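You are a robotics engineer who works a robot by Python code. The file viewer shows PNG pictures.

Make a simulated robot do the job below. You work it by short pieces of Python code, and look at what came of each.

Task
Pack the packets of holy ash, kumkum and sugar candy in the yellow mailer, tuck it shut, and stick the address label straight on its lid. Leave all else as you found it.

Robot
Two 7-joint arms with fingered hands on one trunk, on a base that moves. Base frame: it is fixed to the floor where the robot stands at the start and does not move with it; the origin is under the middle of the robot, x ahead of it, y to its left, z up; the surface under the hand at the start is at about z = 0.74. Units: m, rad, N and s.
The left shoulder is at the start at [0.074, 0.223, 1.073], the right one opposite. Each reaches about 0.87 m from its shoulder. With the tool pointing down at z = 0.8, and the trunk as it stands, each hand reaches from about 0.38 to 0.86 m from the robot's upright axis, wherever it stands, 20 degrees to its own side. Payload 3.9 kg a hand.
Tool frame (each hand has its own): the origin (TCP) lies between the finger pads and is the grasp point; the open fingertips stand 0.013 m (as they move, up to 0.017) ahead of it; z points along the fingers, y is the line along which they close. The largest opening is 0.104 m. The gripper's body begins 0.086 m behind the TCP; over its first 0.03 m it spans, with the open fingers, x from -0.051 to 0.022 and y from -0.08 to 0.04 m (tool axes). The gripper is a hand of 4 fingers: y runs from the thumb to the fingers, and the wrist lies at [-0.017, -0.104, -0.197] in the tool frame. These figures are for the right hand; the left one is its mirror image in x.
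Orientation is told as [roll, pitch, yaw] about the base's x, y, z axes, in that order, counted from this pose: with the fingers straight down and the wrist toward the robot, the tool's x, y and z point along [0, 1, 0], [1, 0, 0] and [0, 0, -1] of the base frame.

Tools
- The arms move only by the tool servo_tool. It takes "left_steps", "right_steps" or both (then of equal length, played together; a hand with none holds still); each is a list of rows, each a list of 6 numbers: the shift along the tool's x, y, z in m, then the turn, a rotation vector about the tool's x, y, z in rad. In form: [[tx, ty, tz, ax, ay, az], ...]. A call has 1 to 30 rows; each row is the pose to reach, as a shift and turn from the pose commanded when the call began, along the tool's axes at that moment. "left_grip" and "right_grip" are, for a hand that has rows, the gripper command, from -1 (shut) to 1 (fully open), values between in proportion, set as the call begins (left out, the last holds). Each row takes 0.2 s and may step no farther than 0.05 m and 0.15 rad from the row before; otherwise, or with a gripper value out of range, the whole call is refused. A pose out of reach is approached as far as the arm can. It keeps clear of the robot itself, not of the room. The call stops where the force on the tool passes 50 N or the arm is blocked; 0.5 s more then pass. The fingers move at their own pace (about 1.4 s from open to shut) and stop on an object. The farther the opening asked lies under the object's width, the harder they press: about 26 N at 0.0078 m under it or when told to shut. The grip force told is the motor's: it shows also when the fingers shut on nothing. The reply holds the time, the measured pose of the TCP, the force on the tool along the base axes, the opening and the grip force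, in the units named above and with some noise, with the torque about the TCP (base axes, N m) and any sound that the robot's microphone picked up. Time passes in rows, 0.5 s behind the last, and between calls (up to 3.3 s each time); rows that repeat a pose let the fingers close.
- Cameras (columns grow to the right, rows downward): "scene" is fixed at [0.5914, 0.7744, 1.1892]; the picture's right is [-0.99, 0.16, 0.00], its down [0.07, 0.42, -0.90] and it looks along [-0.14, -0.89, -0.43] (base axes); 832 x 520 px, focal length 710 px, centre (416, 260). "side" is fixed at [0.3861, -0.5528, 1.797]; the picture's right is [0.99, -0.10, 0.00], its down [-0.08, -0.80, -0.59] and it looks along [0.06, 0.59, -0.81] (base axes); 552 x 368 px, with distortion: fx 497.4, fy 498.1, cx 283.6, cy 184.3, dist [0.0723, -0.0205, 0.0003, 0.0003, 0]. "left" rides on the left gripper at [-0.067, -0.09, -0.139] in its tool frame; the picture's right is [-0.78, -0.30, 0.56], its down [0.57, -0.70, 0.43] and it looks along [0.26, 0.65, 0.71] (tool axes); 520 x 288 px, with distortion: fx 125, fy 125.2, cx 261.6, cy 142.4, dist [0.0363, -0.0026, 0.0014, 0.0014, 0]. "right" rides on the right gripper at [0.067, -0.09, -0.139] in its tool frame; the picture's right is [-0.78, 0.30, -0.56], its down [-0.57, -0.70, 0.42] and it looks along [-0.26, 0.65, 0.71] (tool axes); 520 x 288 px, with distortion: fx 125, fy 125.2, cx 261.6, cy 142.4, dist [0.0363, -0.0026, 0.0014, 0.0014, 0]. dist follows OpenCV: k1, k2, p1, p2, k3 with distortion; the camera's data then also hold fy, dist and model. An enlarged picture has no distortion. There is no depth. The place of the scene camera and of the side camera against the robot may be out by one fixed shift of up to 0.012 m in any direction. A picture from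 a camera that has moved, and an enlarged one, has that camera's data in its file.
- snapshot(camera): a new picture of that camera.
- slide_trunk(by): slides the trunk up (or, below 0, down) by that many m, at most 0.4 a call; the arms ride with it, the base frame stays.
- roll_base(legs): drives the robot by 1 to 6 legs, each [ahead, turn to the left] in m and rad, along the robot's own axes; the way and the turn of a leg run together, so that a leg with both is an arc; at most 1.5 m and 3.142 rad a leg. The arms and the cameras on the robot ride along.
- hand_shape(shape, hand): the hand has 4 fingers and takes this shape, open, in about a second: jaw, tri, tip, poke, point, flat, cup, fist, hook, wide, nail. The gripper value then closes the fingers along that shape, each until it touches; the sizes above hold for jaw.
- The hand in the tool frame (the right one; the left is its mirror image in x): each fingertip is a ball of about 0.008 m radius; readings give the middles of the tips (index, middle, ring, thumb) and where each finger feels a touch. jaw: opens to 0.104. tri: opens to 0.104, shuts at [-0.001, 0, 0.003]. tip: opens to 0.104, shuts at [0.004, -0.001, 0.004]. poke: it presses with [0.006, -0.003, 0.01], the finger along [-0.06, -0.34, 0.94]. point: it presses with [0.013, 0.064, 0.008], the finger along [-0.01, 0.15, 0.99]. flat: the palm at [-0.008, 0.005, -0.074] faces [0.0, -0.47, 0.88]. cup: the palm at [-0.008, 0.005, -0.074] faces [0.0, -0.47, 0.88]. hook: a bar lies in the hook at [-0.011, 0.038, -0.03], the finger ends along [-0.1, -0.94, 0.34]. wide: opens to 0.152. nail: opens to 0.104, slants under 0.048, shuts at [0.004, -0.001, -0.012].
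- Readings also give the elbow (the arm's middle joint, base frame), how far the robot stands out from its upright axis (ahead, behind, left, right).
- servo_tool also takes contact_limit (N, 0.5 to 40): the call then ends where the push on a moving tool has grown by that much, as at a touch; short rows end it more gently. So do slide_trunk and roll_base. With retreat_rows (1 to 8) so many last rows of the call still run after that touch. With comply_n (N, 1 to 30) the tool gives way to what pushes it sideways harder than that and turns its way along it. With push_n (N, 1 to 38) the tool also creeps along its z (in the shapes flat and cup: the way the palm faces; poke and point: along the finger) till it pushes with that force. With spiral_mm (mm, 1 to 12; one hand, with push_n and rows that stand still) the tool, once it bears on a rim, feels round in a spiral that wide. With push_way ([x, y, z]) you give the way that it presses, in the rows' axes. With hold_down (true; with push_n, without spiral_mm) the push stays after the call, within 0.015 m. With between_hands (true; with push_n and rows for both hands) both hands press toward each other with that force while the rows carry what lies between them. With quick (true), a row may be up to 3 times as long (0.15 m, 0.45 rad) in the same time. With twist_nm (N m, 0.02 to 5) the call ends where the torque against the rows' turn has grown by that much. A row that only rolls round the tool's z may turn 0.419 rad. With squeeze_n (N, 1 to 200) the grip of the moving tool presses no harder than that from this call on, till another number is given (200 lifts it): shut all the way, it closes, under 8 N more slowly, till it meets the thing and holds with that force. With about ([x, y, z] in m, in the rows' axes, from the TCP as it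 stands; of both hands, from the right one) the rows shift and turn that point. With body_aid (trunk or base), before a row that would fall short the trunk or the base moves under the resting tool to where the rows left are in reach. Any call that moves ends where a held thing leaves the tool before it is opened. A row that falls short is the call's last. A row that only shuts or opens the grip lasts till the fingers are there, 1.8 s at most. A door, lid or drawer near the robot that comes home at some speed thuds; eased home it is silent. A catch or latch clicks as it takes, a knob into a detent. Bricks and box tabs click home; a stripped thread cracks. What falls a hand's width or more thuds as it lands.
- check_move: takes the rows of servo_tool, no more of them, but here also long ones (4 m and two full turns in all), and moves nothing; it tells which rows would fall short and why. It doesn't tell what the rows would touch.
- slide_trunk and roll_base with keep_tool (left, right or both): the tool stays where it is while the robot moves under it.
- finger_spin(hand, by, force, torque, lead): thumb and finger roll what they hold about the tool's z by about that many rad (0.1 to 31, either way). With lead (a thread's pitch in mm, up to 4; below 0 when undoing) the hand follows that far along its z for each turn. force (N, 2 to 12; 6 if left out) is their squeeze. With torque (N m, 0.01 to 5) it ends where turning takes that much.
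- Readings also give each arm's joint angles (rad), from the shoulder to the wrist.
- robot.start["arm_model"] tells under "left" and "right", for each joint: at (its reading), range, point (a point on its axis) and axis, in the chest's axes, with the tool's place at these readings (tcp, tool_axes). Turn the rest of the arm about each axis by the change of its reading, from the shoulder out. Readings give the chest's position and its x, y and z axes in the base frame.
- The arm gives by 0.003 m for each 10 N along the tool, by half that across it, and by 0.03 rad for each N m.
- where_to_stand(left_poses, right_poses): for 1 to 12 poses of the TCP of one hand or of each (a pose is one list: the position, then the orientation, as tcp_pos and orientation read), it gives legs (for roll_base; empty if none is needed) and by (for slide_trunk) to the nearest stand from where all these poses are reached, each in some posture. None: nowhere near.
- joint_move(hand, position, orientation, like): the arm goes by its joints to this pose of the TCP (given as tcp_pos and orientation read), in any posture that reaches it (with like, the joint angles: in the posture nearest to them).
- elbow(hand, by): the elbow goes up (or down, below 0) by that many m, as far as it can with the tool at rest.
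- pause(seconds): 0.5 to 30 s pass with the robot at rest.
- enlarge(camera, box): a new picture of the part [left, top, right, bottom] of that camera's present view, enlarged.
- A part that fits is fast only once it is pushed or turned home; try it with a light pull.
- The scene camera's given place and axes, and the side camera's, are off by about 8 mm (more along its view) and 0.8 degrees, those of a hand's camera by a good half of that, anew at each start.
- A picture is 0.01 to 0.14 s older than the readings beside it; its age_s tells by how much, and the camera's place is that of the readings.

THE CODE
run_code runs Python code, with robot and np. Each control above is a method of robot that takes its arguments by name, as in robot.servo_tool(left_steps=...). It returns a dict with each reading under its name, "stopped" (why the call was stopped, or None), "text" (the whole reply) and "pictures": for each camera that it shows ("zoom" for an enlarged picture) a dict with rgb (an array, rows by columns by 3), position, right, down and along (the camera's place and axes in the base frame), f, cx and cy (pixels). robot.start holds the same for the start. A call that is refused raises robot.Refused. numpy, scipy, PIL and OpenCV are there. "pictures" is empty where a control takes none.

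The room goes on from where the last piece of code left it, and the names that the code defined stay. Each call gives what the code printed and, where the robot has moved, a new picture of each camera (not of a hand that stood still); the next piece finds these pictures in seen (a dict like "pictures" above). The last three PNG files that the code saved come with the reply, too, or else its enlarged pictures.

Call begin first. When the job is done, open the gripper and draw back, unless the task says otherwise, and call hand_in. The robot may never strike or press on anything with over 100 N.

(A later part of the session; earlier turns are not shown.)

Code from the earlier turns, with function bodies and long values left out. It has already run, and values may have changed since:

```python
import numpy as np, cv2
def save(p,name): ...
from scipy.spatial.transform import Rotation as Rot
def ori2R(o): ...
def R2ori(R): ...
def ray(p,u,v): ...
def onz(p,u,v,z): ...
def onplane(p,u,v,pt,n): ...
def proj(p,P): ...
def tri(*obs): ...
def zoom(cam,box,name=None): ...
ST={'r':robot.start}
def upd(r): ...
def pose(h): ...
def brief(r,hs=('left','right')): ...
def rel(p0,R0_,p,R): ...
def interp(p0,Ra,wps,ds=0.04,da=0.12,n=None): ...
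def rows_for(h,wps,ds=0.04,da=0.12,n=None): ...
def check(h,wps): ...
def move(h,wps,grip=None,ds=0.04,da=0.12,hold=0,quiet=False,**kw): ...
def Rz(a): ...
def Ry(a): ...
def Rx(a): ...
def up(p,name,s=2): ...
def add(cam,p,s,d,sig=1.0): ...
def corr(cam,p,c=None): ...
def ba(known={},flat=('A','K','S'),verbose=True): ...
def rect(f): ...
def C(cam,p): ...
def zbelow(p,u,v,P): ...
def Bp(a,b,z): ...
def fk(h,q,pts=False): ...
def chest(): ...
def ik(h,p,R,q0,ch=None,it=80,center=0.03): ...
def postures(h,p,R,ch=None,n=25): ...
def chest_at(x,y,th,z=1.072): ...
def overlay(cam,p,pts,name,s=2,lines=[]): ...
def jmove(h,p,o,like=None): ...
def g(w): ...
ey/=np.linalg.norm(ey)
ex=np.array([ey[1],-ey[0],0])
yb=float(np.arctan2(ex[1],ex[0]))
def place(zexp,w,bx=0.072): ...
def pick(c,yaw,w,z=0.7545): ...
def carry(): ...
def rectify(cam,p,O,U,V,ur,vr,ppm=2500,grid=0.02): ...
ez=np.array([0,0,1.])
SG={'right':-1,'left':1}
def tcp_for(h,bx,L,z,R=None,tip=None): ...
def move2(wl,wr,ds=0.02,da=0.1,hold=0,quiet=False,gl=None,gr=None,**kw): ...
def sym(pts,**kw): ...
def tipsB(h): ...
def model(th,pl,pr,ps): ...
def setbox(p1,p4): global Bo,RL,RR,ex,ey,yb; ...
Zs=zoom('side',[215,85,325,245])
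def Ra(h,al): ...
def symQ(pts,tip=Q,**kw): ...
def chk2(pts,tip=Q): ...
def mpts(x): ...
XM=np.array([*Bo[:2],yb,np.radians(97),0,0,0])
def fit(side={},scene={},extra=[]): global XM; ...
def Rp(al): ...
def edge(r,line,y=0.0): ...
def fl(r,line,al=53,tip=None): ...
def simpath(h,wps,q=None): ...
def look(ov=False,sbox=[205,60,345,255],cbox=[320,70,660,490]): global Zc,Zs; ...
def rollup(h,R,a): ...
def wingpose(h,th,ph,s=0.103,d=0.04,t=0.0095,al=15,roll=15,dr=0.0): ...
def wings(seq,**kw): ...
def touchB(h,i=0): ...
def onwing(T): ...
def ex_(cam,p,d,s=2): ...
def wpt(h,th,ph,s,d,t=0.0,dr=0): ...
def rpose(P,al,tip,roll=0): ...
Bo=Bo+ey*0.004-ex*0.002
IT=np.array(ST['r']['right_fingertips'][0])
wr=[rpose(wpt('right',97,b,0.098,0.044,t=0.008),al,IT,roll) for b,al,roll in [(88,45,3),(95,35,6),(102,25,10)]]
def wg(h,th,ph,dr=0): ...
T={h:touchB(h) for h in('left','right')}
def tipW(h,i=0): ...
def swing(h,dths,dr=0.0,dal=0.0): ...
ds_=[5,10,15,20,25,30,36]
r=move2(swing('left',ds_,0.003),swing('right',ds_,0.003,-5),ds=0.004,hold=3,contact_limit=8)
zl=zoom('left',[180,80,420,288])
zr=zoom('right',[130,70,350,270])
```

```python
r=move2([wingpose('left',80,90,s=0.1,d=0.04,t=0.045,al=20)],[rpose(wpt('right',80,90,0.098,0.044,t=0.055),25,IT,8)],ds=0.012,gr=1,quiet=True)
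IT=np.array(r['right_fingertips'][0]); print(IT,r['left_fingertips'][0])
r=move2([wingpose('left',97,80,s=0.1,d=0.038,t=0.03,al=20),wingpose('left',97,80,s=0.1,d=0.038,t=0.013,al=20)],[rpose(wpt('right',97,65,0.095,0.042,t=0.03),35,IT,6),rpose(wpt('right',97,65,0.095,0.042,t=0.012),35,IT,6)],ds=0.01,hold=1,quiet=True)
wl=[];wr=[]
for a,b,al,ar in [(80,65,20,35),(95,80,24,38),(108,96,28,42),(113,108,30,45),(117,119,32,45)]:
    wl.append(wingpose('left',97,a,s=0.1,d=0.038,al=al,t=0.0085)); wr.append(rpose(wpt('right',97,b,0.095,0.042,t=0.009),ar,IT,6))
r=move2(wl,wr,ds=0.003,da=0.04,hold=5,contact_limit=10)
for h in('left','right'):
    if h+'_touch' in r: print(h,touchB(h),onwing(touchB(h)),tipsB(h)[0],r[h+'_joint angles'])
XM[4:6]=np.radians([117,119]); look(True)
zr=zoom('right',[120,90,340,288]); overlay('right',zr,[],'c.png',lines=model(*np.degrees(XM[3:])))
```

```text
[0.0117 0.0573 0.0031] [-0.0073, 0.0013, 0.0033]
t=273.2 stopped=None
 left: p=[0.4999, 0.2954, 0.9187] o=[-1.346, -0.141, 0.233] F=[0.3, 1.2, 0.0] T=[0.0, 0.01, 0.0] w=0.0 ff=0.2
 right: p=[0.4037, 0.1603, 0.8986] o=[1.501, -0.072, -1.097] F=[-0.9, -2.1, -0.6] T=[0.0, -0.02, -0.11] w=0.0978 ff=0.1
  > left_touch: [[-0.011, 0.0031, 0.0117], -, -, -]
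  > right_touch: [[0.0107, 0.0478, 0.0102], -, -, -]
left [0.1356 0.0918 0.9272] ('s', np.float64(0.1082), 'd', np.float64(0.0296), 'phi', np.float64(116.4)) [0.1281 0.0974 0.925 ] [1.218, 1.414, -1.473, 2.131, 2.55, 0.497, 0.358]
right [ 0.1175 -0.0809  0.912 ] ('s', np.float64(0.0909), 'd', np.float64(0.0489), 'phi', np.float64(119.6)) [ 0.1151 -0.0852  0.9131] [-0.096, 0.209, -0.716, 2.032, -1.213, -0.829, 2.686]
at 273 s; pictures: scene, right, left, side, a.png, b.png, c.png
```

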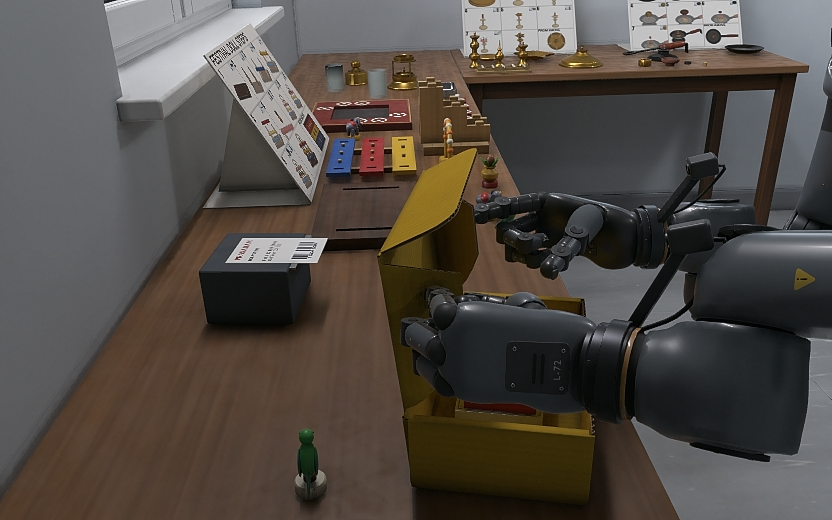

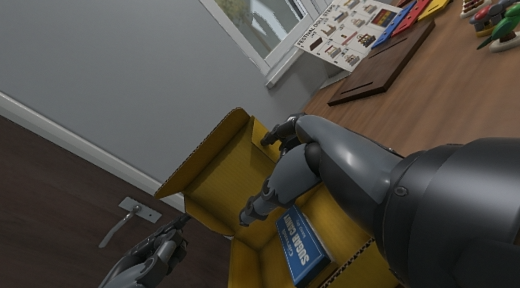

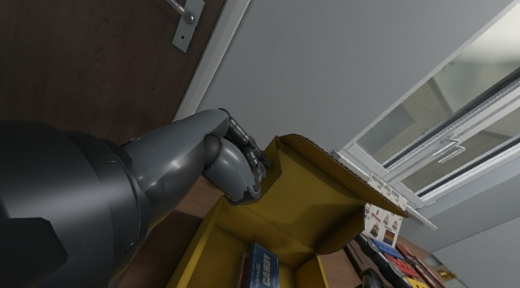

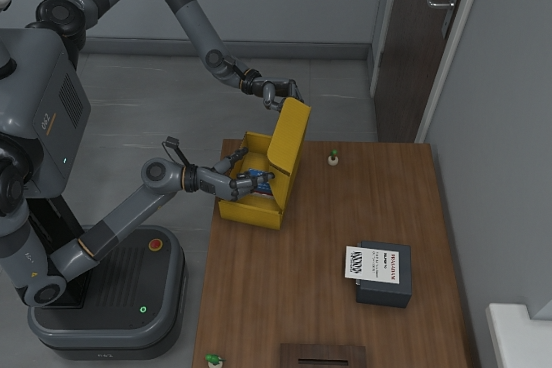

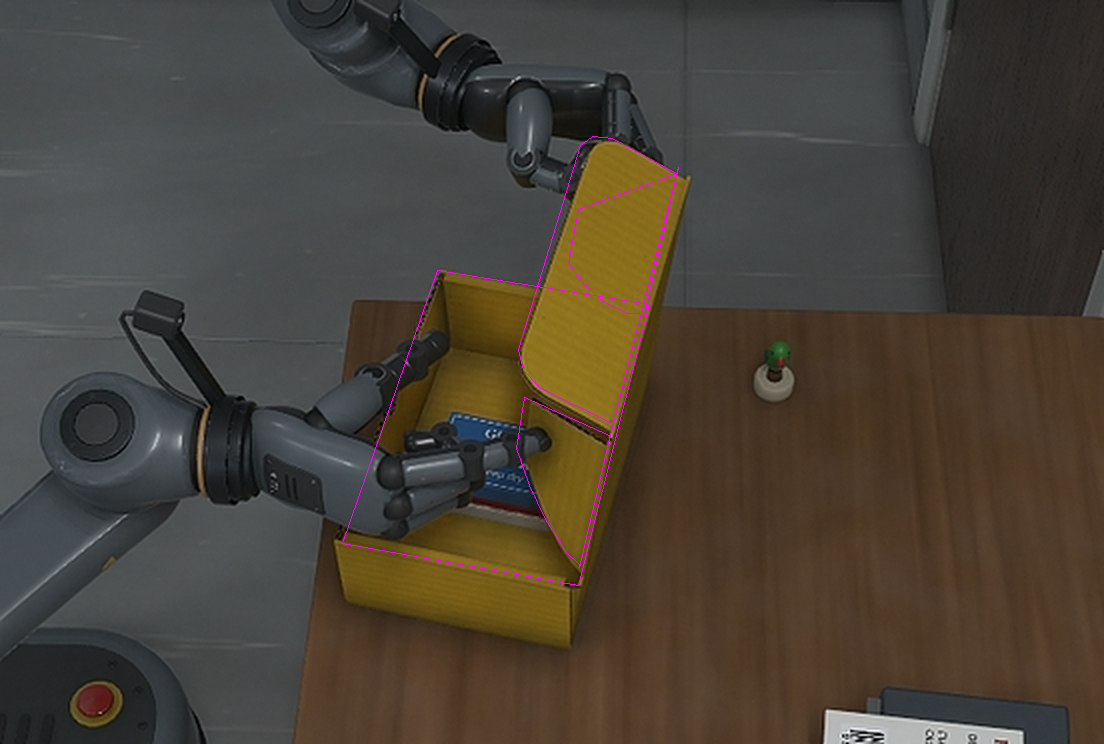

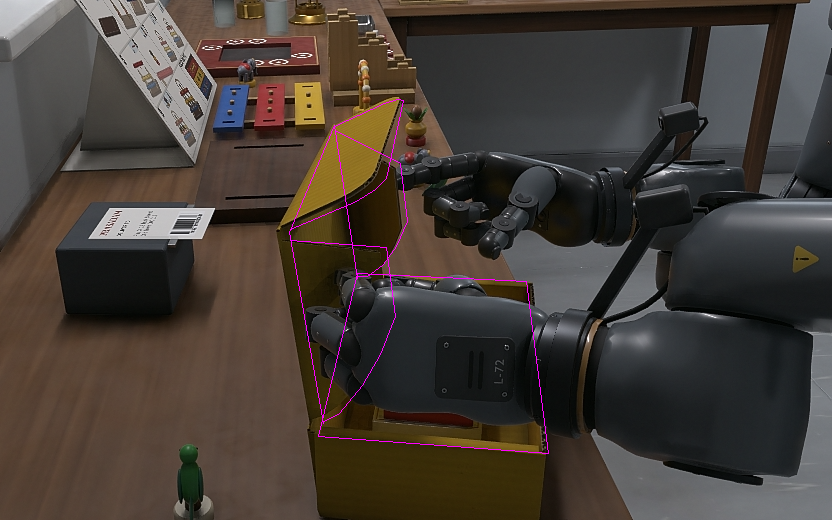

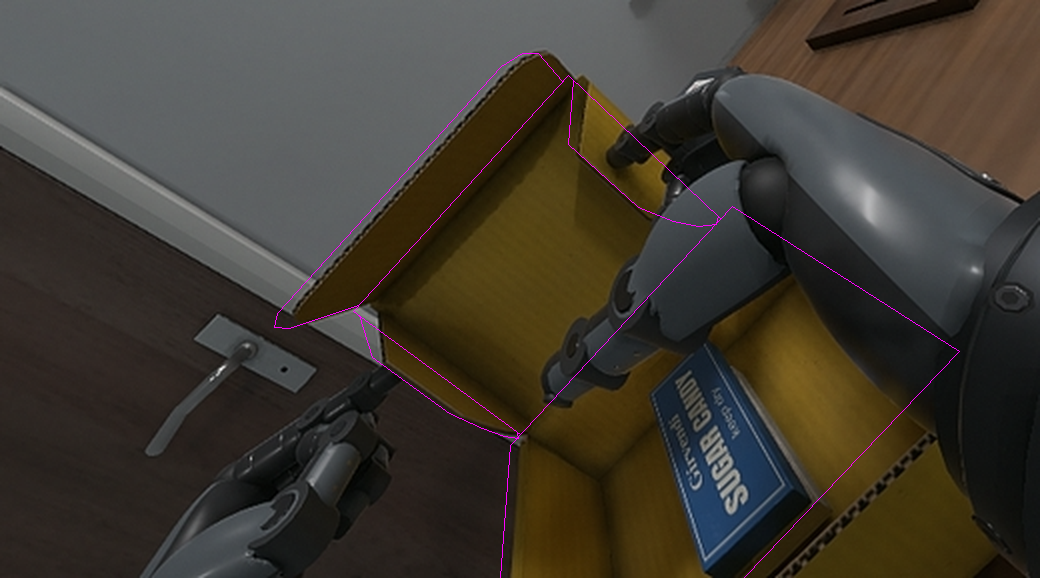

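```python
pl_,Rl_=pose('left')
r=move('left',[(pl_-ey*0.0045,Rl_)],ds=0.002,hold=4)
pl_,Rl_=pose('left'); pr_,Rr_=pose('right')
r=move2([(pl_+ey*0.012-ex*0.004,Rl_),(pl_+ey*0.03-ex*0.004,Rl_),(pl_+ey*0.09,Rl_)],[(pr_-ey*0.012-ex*0.002,Rr_),(pr_-ey*0.03-ex*0.002,Rr_),(pr_-ey*0.10,Rr_)],ds=0.005,hold=1)
look()
zr=zoom('right',[120,90,340,288]); up(zr,'c.png')
```

```text
t=275.2 stopped=None
 left: p=[0.4979, 0.2901, 0.9175] o=[-1.346, -0.141, 0.233] F=[0.1, 1.1, 0.0] T=[-0.02, 0.01, 0.0] w=0.0 ff=0.0
  > left_touch: [[-0.0119, 0.0039, 0.0109], -, -, -]
  > right_touch: [[0.0106, 0.0466, 0.0112], -, -, -]
t=280.4 stopped=None
 left: p=[0.5275, 0.376, 0.9173] o=[-1.348, -0.143, 0.231] F=[-0.6, 0.0, 0.6] T=[0.03, 0.04, 0.02] w=0.0 ff=0.0
 right: p=[0.3742, 0.0641, 0.9012] o=[1.499, -0.071, -1.095] F=[0.6, -0.5, 0.0] T=[0.0, -0.01, 0.02] w=0.1038 ff=0.0
at 280 s; pictures: scene, right, left, side, a.png, b.png, c.png
```

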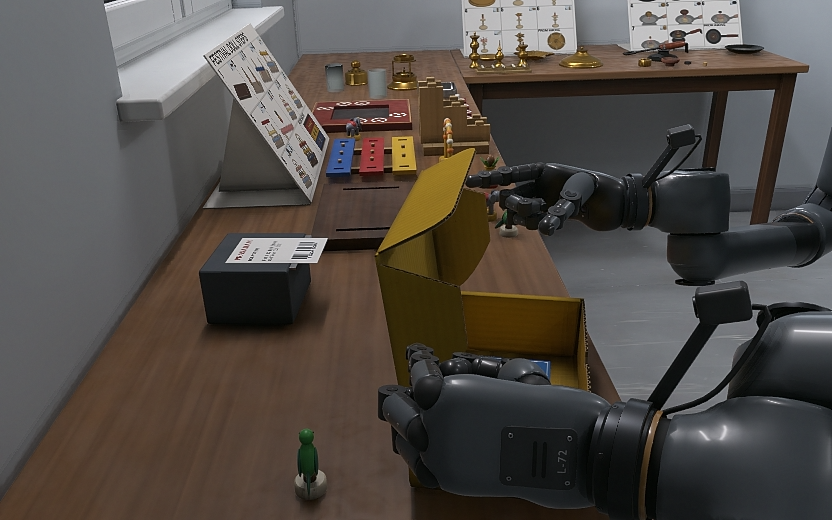

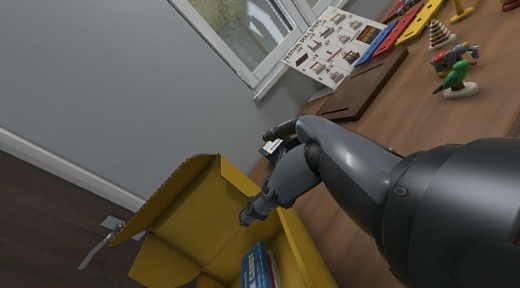

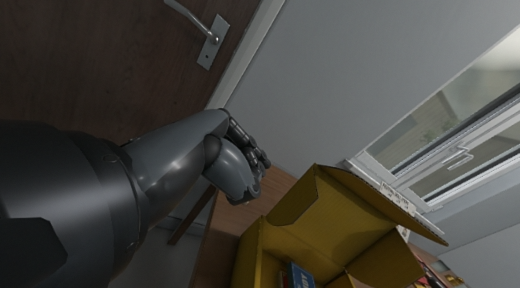

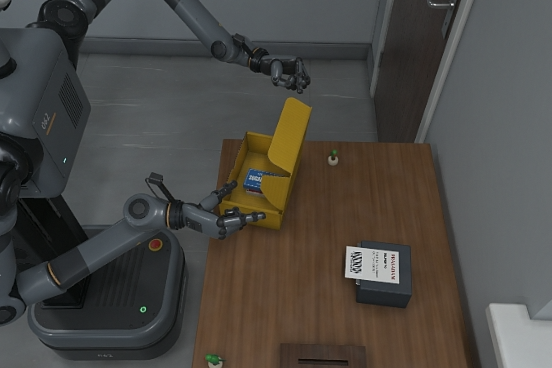

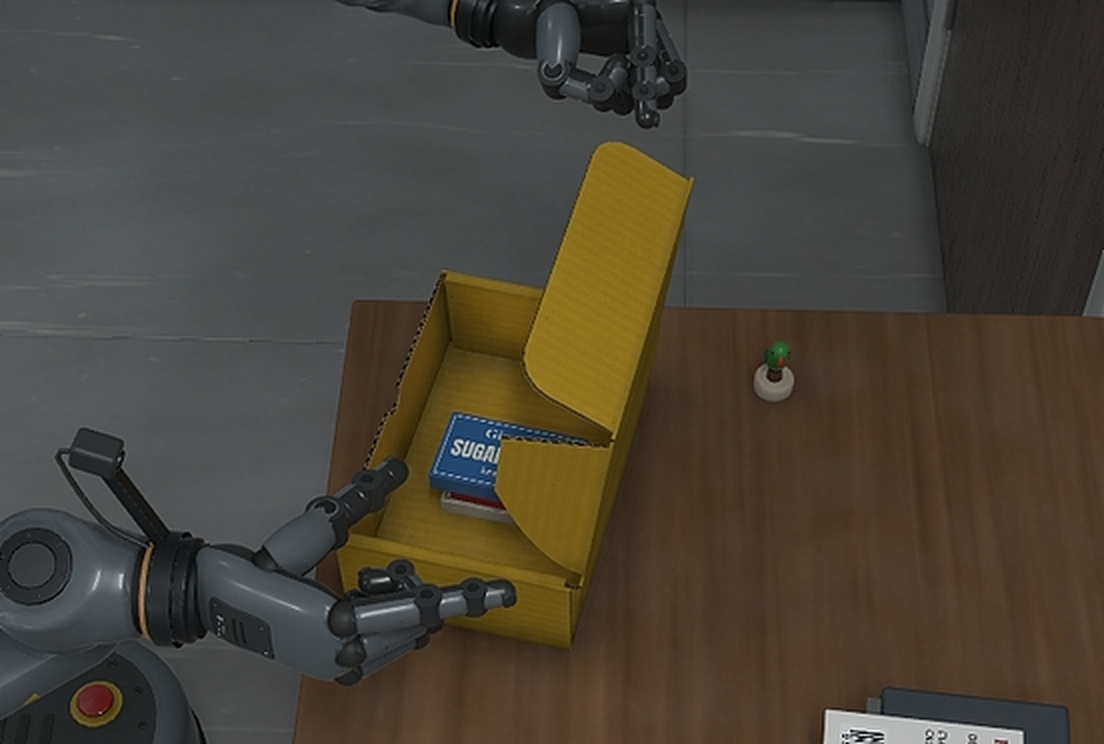

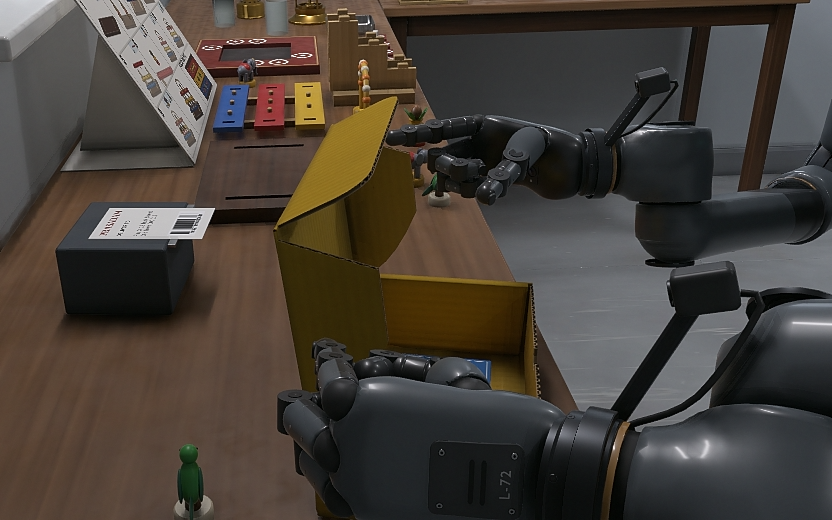

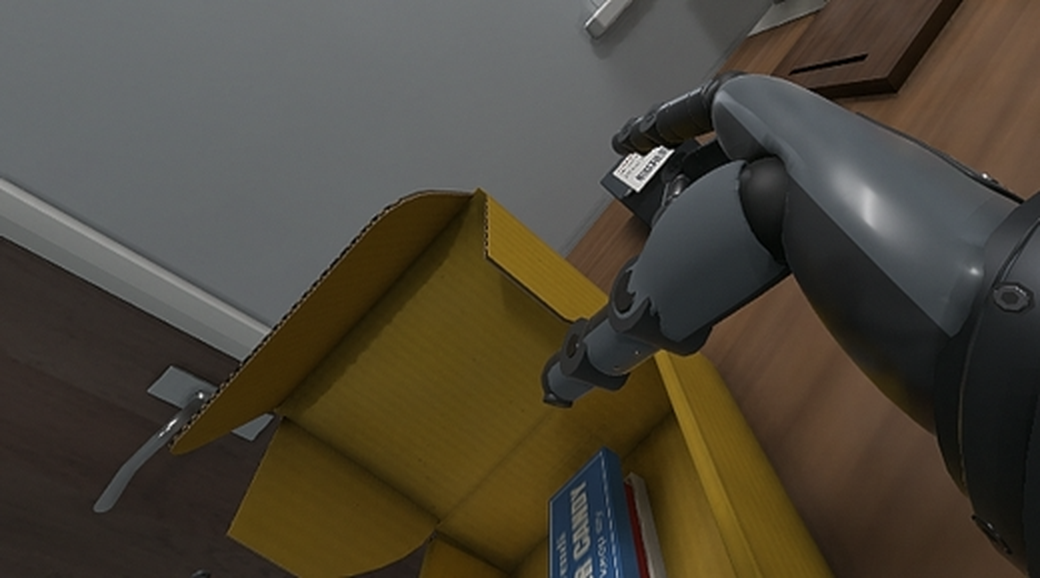

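```python
XM[4:6]=np.radians([86,88])
fit(side=dict(B1=(443,270),cr=(611,442),cl=(692,179),wr=(503,438),b3=(570,648)),scene=dict(cl=(275,229),B4=(533,283),fr=(395,98),wl=(379,267),wr=(411,153)),extra=ex_('right',zr,dict(wl=(229,534),wr=(487,259),cl=(273,413),cr=(480,189))))
overlay('right',zr,[],'c.png',lines=model(*np.degrees(XM[3:])))
s_=C('side',Zs)
for uv in [(352,300),(300,690),(1100,317)]: print(onz(s_,uv[0]/2,uv[1]/2,0.74))
print({k:v for k,v in mpts(XM).items() if k[0]=='B'})
```

```text
box [0.348  0.2383 0.815 ] -0.34878496412142346 0.23399999999999999
lid,wl,wr,flap [99.4 83.6 91.1 70.3] res [-0.1 -0.4  0.3 -2.  -0.4 -1.7 -1.3 -2.5 -0.3  1.1  0.7  0.7 -1.6 -0.5  3.1 -0.6 -1.5 -0.4 -0.2 -5.6 -9.5 -3.1 -6.4 -8.1 -1.  -5.1 -3.8 -3.2]
[0.3189 0.3939 0.74  ]
[0.2756 0.067  0.74  ]
[0.8637 0.3211 0.74  ]
{'B1': array([0.3879, 0.3482, 0.815 ]), 'B4': array([0.308 , 0.1283, 0.815 ]), 'B2': array([0.5289, 0.2969, 0.815 ]), 'B3': array([0.4489, 0.077 , 0.815 ])}
at 280 s; pictures: a.png, b.png, c.png
```

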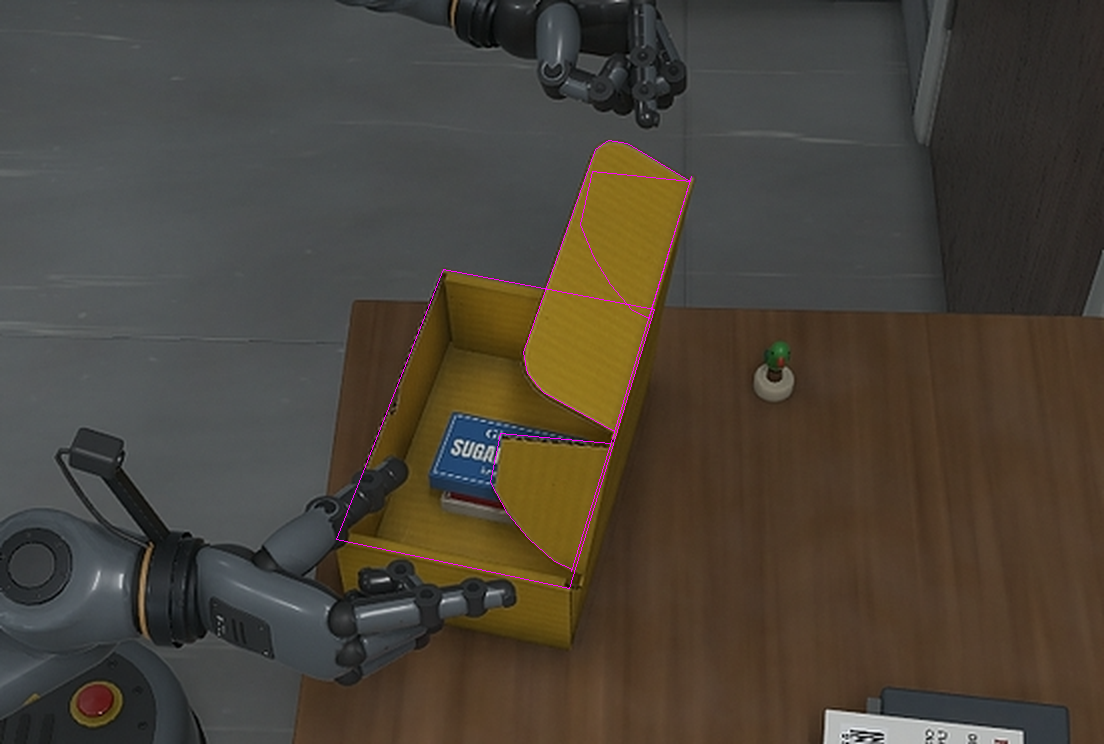

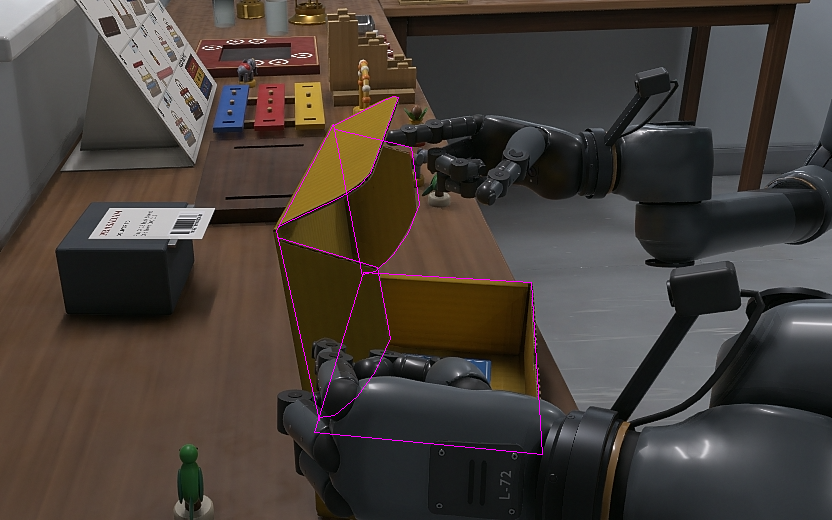

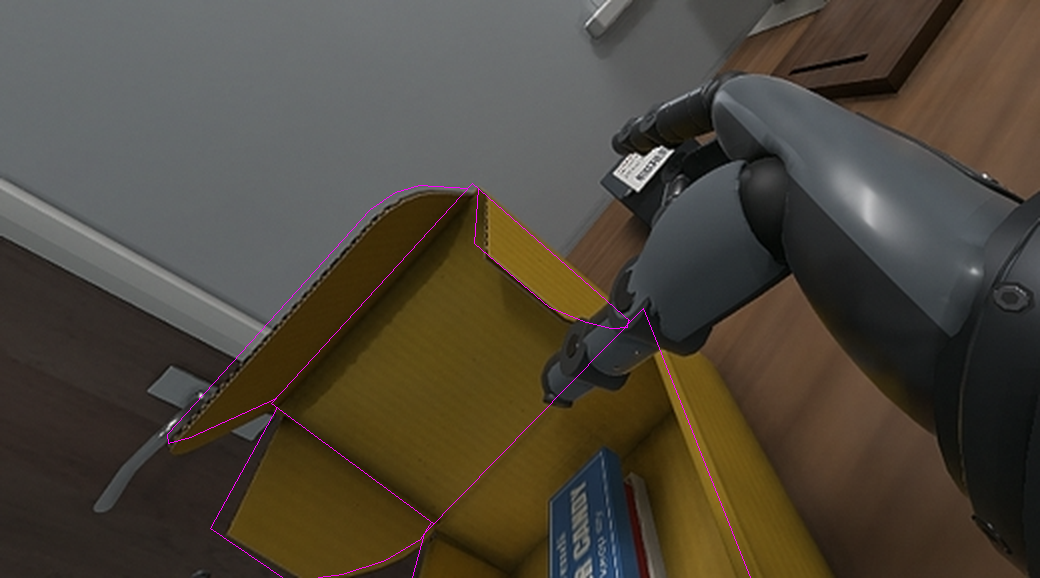

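```python
r=upd(robot.hand_shape(shape='jaw',hand='right'))
Rv=ori2R([0,0,yb])
p,R=pose('right')
wp=[(Bp(0.05,-0.22,0.93),R),(Bp(0.03,-0.22,0.93),ori2R([0.6,0,yb-0.2])),(Bp(0.0,-0.17,0.90),Rv),(Bp(0.002,-0.03,0.86),Rv)]
c=check('right',wp+[(Bp(0.002,-0.03,0.80),Rv),([0.362,0.16,0.80],ori2R([0,0,-0.132]))])
for q,m,el in postures('right',Bp(0.002,-0.03,0.80),Rv): print(q.round(2),round(m,2),el.round(2))
print(ST['r']['right_joint angles'])
```

```text
right hand would fall short: row 2, 3, 4, 5, 6 (row 2: joint 4 at its end (1 is at the shoulder); short by 0.017 m and 0.873 rad; another posture of the arm reaches the last pose; with body_aid the robot looks for a place from which the rows are in reach)
right fingertips at the last pose, as now bent (base frame): [[0.422, 0.165, 0.796], [0.413, 0.143, 0.794], [0.408, 0.12, 0.797], [0.303, 0.168, 0.798]]
[ 1.86  0.7  -1.79  1.95 -2.01  1.27 -1.14] 0.56 [ 0.2  -0.05  1.19]
[ 1.36  0.78 -1.58  2.26  0.72 -1.63  2.08] 0.25 [ 0.19 -0.11  1.06]
[ 0.14 -0.17 -0.46  2.18  2.63  1.82 -2.68] 0.19 [-0.01  0.09  0.79]
[ 0.2  -0.12 -0.77  1.99 -0.52 -1.84  0.85] 0.17 [0.   0.08 0.79]
[-0.293, 0.387, -0.51, 2.21, -1.094, -0.648, 2.705]
at 281 s; pictures: scene, right, side
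```

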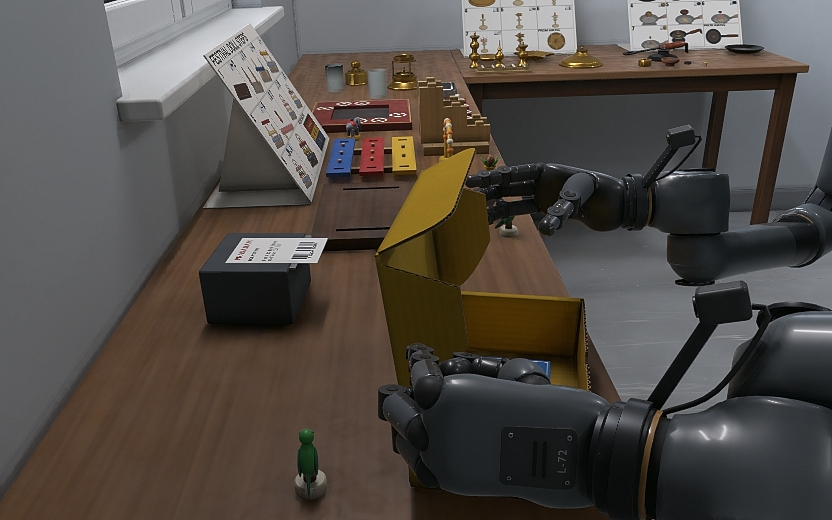

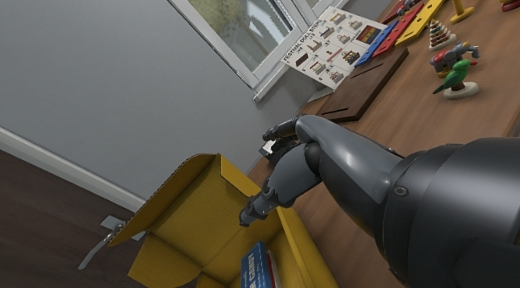

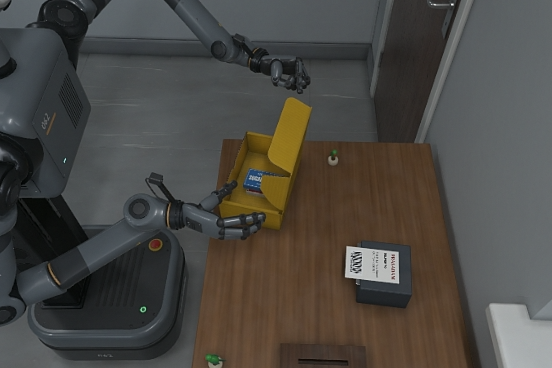

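```python
p,R=pose('right')
wp=[(Bp(0.07,-0.24,0.93),Ra('right',25)),([0.36,-0.13,1.02],Ra('right',0))]
c=check('right',wp)
if 'every row' in c['text']:
    r=move('right',wp,ds=0.03)
    R90=ori2R([0,0,yb+np.pi/2])
    for q,m,el in postures('right',Bp(0.035,-0.113,0.80),R90): print(q.round(2),round(m,2),el.round(2))
    q,e,m,el=ik('right',[0.38,-0.12,1.0],ori2R([0,0,1.0]),[0.9,1.6,-0.8,2.1,2.0,-0.9,-0.4],center=0.005); print(q,e,m,el)
    jmove('right',[0.38,-0.12,1.0],[0,0,1.0],q)
    check('right',[(Bp(0.035,-0.2,0.88),R90),(Bp(0.035,-0.113,0.86),R90),(Bp(0.035,-0.113,0.797),R90)])
```

```text
every row is in reach
right fingertips at the last pose, as now bent (base frame): [[0.416, -0.147, 1.031], [0.411, -0.143, 1.008], [0.408, -0.145, 0.985], [0.303, -0.108, 1.019]]
t=283.8 stopped=None
 right: p=[0.3589, -0.1296, 1.0204] o=[1.57, -0.003, -0.346] F=[-0.6, 0.9, 0.6] T=[0.03, 0.01, 0.0] w=0.1015 ff=0.0
[ 1.38  1.29 -1.66  1.86 -1.01  0.62  2.28] 0.65 [ 0.09 -0.21  1.11]
[ 0.58  1.02 -0.66  2.18  1.38 -1.15 -0.3 ] 0.33 [ 0.05 -0.21  0.95]
[ 0.9343  1.6022 -0.5778  1.7659  2.1558 -1.3234 -0.647 ] 1.1188630228279524e-16 0.6837598313266597 [-0.0045 -0.2494  1.1212]
t=288.1 stopped=None
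 right: p=[0.38, -0.1207, 1.0004] o=[-0.004, 0.0, 0.999] F=[-0.5, -0.8, 1.0] T=[0.03, 0.01, 0.01] w=0.1015 ff=0.0
[0.991, 1.576, -0.815, 1.443, -0.918, 1.34, 2.138]
every row is in reach
right fingertips at the last pose, as now bent (base frame): [[0.35, 0.181, 0.794], [0.372, 0.174, 0.793], [0.394, 0.165, 0.796], [0.321, 0.065, 0.796]]
at 288 s; pictures: scene, right, side
```

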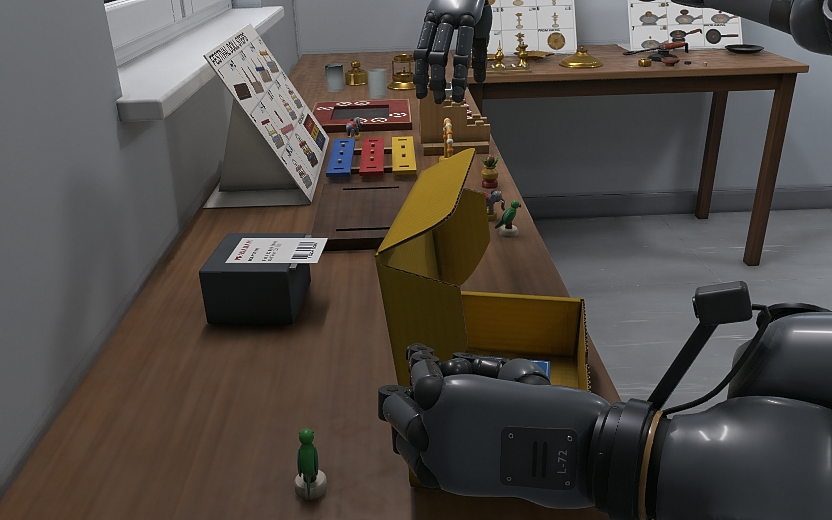

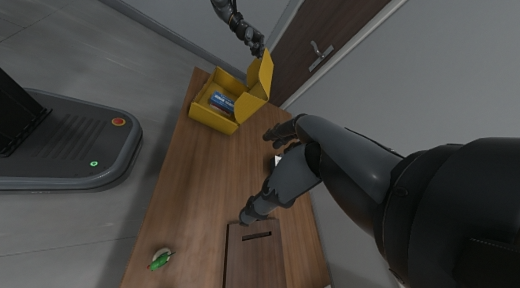

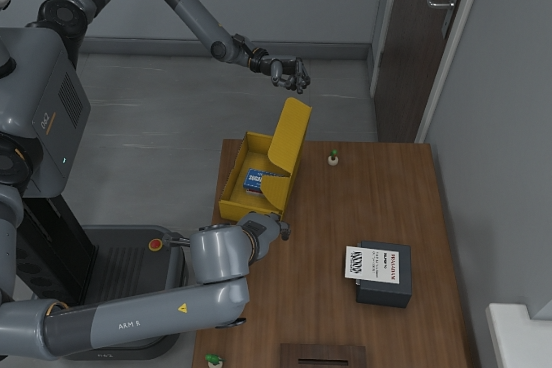

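```python
r=move('right',[(Bp(0.033,-0.2,0.88),R90),(Bp(0.033,-0.113,0.85),R90)],grip=g(0.042),ds=0.025,hold=1)
r=move('right',[(Bp(0.033,-0.113,0.797),R90)],ds=0.006,contact_limit=3)
if not r['stopped']:
    r=move('right',[(Bp(0.033,-0.113,0.797),R90)],grip=-1,squeeze_n=12,hold=7)
    old=(Bo.copy(),yb)
    yt=-0.132; e1=np.array([np.cos(yt),np.sin(yt),0]); e2=np.array([-np.sin(yt),np.cos(yt),0])
    tgt=np.array([0.365,0.190,0])+e1*0.033-e2*0.113+ez*0.797
    r=move('right',[(tgt,ori2R([0,0,yt+np.pi/2]))],ds=0.005,da=0.02,hold=2,contact_limit=12)
    XM[:3]=[0.365,0.190,yt]; d=mpts(XM); setbox(d['B1'],d['B4'])
look(True)
```

```text
t=291.2 stopped=None
 right: p=[0.3397, 0.1209, 0.8499] o=[0.008, 0.002, 1.221] F=[0.6, -0.4, -0.1] T=[0.0, -0.04, 0.0] w=0.0413 ff=0.0
t=293.8 stopped=None
 right: p=[0.3406, 0.1204, 0.7971] o=[-0.002, 0.003, 1.219] F=[0.1, 0.1, 0.2] T=[0.0, -0.03, -0.01] w=0.0413 ff=0.1
t=295.8 stopped=None
 right: p=[0.3412, 0.122, 0.7973] o=[-0.002, -0.007, 1.232] F=[0.2, -0.1, 0.3] T=[0.0, 0.03, 0.07] w=0.005 ff=12.1
  > right_touch: [[0.0082, 0.0034, 0.0035], [-0.0109, 0.0029, 0.005], [-0.0299, 0.0031, 0.0005], [0.0005, -0.007, 0.0036]]
t=298.9 stopped=None
 right: p=[0.3815, 0.0741, 0.7968] o=[0.003, 0.002, 1.437] F=[-0.2, 0.4, 0.3] T=[-0.03, -0.01, 0.05] w=0.0044 ff=12.1
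  > right_touch: [[0.0082, 0.0042, 0.0033], [-0.0109, 0.0032, 0.0033], [-0.0296, 0.0025, -0.0004], [-0.0007, -0.0064, 0.0029]]
box [0.365 0.19  0.815] -0.13200000000000017 0.23399999999999999
at 299 s; pictures: scene, right, side, a.png, b.png
```

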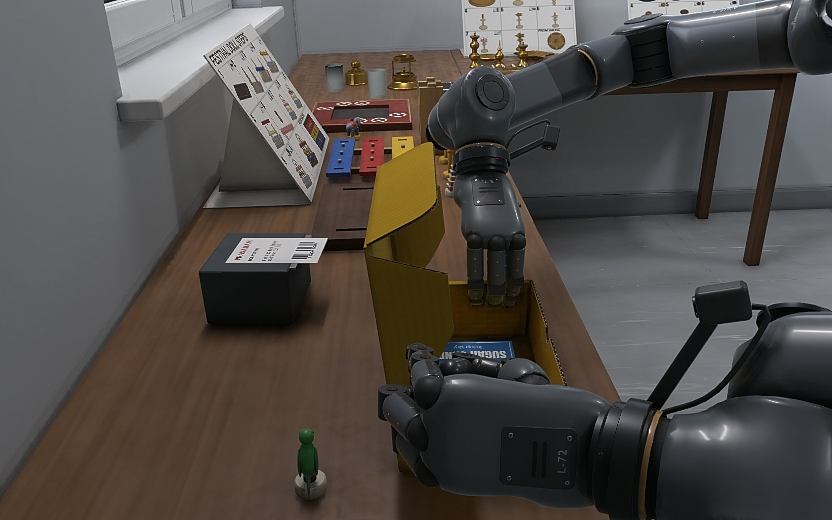

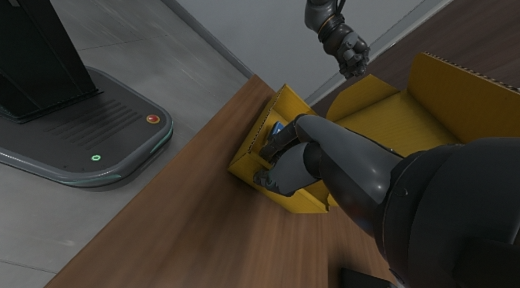

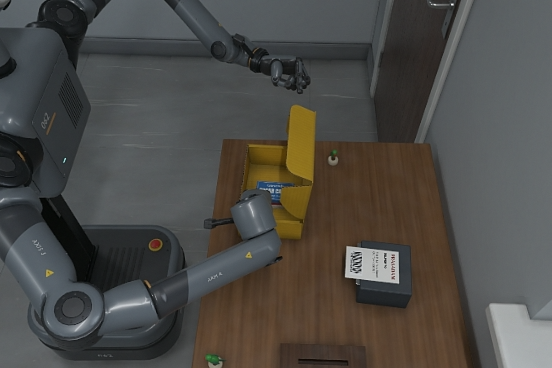

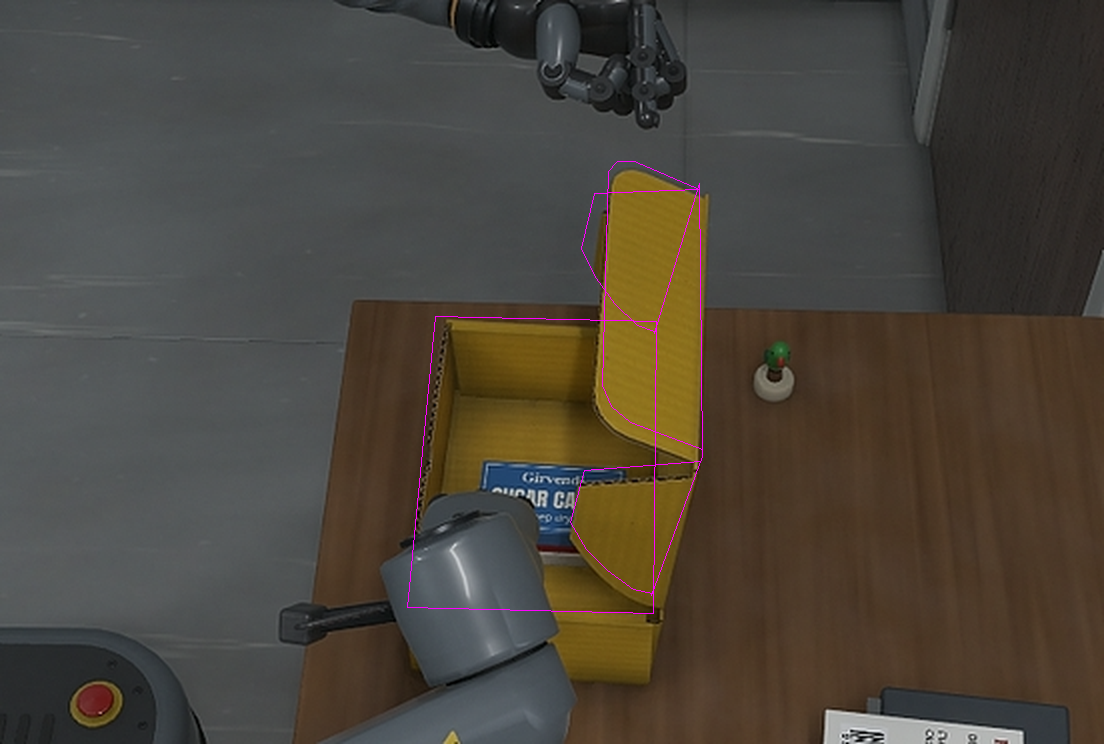

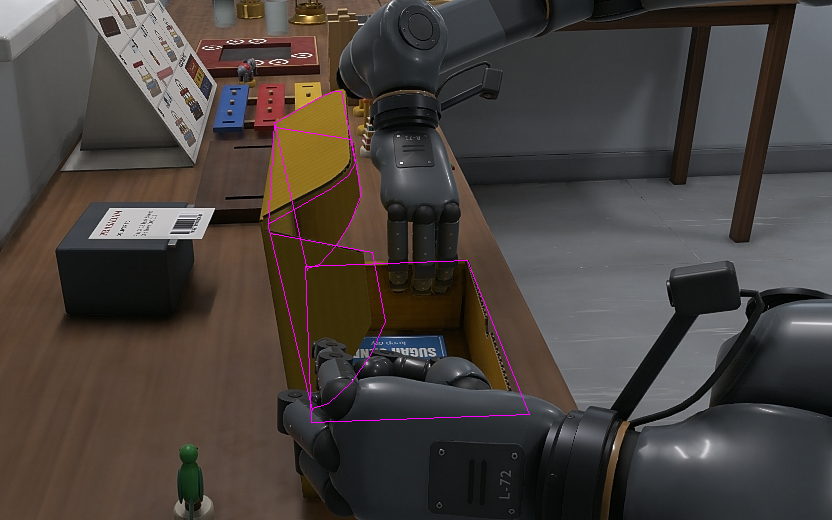

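```python
p,R=pose('right')
r=move('right',[(p,R)],grip=g(0.04),hold=4,quiet=True)
r=move('right',[(p+ez*0.06,R),(p+ez*0.09-ey*0.12,R),([0.40,-0.12,0.95],ori2R([0,0,0.6]))],ds=0.02)
pl_,Rl_=pose('left'); r=move('left',[(pl_+ez*0.13+ey*0.02,Rl_)],ds=0.03)
look()
```

```text
t=305.3 stopped=None
 right: p=[0.4001, -0.1218, 0.9506] o=[0.002, -0.001, 0.6] F=[0.2, 0.3, -0.4] T=[-0.02, 0.0, 0.03] w=0.0386 ff=0.1
t=306.8 stopped=None
 left: p=[0.5288, 0.3947, 1.048] o=[-1.347, -0.144, 0.231] F=[-0.1, -0.3, -0.1] T=[-0.01, -0.02, -0.02] w=0.0 ff=0.0
at 307 s; pictures: scene, right, left, side, a.png, b.png
```

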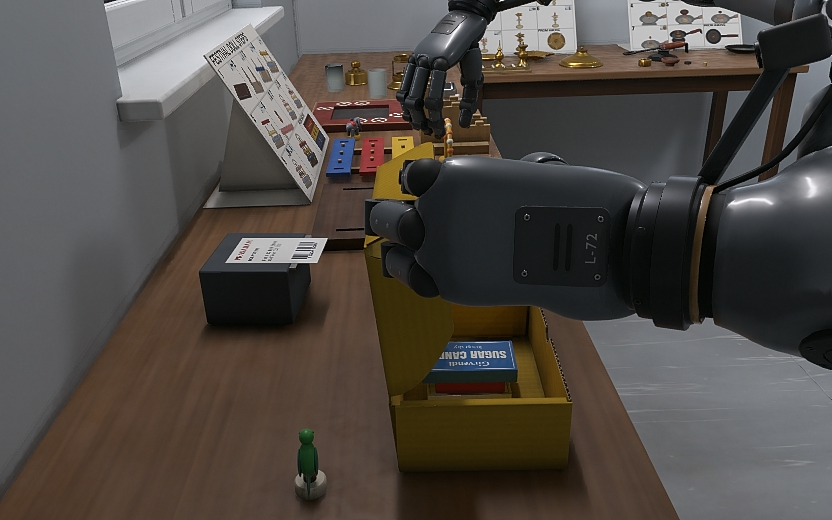

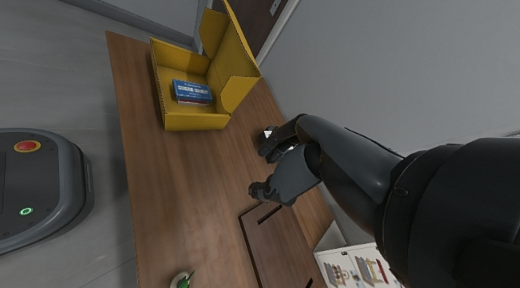

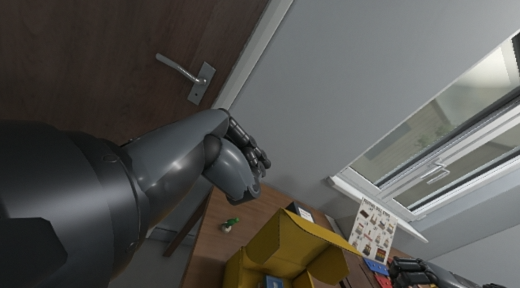

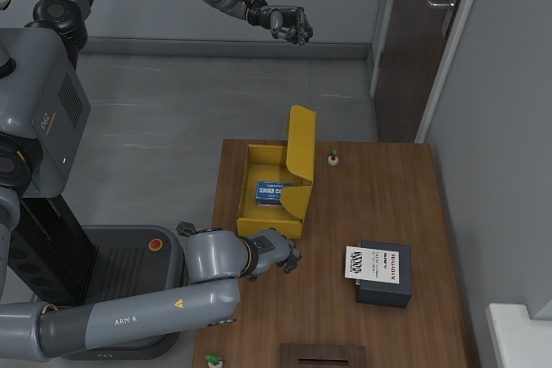

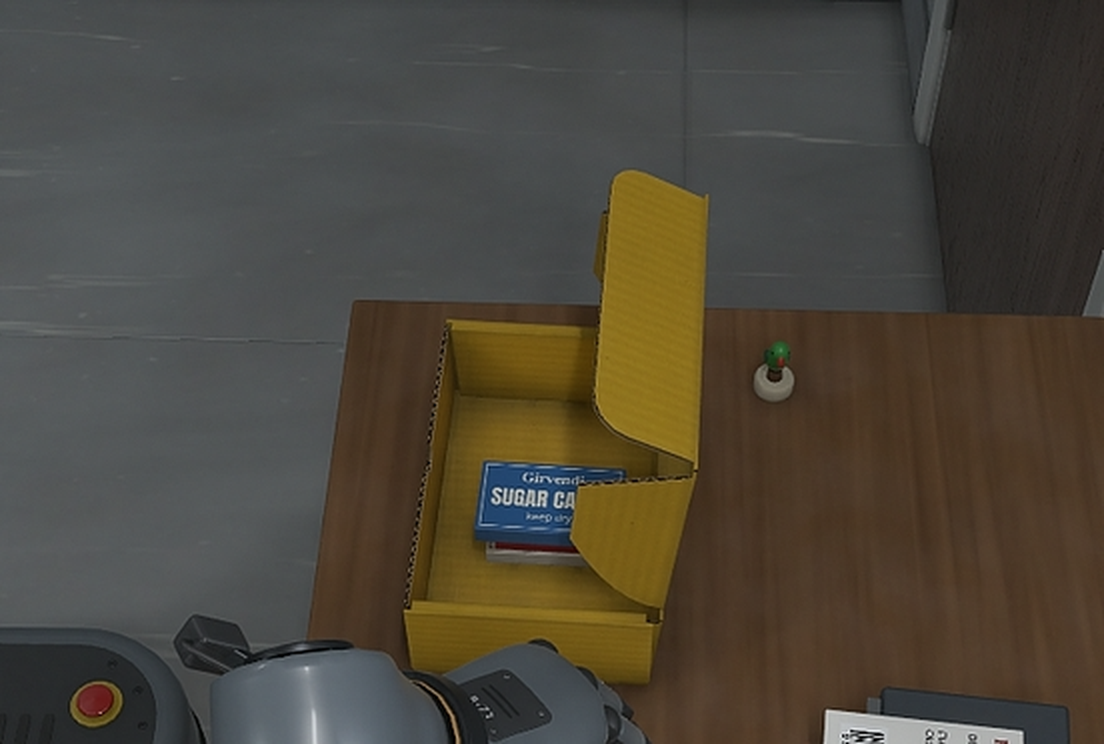

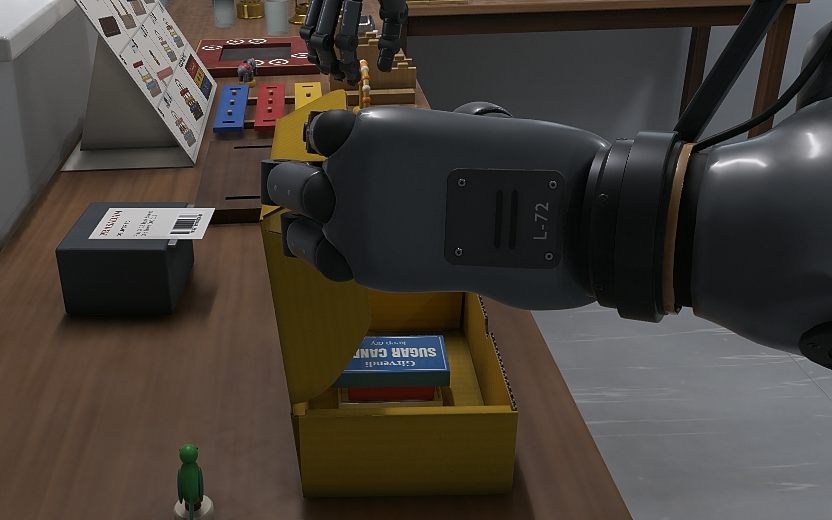

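```python
fit(side=dict(B1=(446,319),B4=(403,610),cr=(696,470),cl=(708,195),wr=(578,487),b3=(650,683)),scene=dict(B1=(517,411),b1=(513,491),b2=(304,497),fr=(341,90)))
MT=np.array([-0.011,0.0597,0.0039])
def un(th):
    th=np.radians(th); return -ex*np.cos(th)+ez*np.sin(th),-ex*np.sin(th)-ez*np.cos(th)
def lidpose(th,s=0.125,y=0.03,al=0,t=0.0095,tip=MT):
    u,n=un(th); R=Rp(al); return (Bp(0.149,y,0.8165)+u*s-n*t-R@tip,R)
p0,R0_=lidpose(111)
wpA=[([0.42,-0.06,1.04],ori2R([0,0,0.2])),(np.r_[p0[:2]-ey[:2]*0.12,1.04],R0_),(np.r_[p0[:2],1.04],R0_),(p0,R0_)]
check('right',wpA+[lidpose(80),lidpose(60),lidpose(40),lidpose(30,s=0.067,al=5),lidpose(0,s=0.067,al=5)])
for w in [lidpose(111),lidpose(35)]:
    for q,m,el in postures('right',*w): print(q.round(2),round(m,2),el.round(2))
print(ST['r']['right_joint angles'])
```

```text
box [0.3672 0.1864 0.815 ] -0.16756222964150816 0.23399999999999999
lid,wl,wr,flap [99.1 83.6 87.1 70.9] res [-0.5  0.3  0.4  0.6  1.1 -0.4 -0.  -0.6  1.   0.  -1.3  1.2  0.6  0.  -2.6  2.1  0.2 -0.2  1.5 -0.5]
right hand would fall short: row 2, 3, 4, 5, 6, 7, 8, 9 (row 2: joint 6, 7 at its end (1 is at the shoulder); short by 0.153 m and 0.349 rad; another posture of the arm reaches the last pose; with body_aid the robot looks for a place from which the rows are in reach)
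right fingertips at the last pose, as now bent (base frame): [[0.425, 0.228, 0.822], [0.422, 0.208, 0.822], [0.418, 0.187, 0.826], [0.368, 0.228, 0.818]]
[ 1.84  0.72 -1.6   1.34 -1.75  1.15 -2.  ] 0.86 [ 0.2  -0.06  1.19]
[ 1.62  0.74 -1.42  1.71  1.08 -1.33  1.46] 0.68 [ 0.2  -0.08  1.13]
[ 0.91 -0.21  0.06  1.56  2.83  1.78 -2.92] 0.03 [0.16 0.1  0.91]
[ 1.93  0.84 -1.63  1.9  -1.85  1.25 -1.53] 0.61 [ 0.17 -0.08  1.21]
[ 1.69  0.87 -1.54  2.25  1.03 -1.44  1.88] 0.26 [ 0.18 -0.11  1.16]
[ 0.49 -0.22 -0.3   2.11  2.76  2.01 -2.86] 0.0 [0.08 0.1  0.83]
[0.901, 1.635, -0.843, 1.581, -1.066, 1.031, 2.531]
at 307 s; pictures: scene, side, a.png, b.png
```

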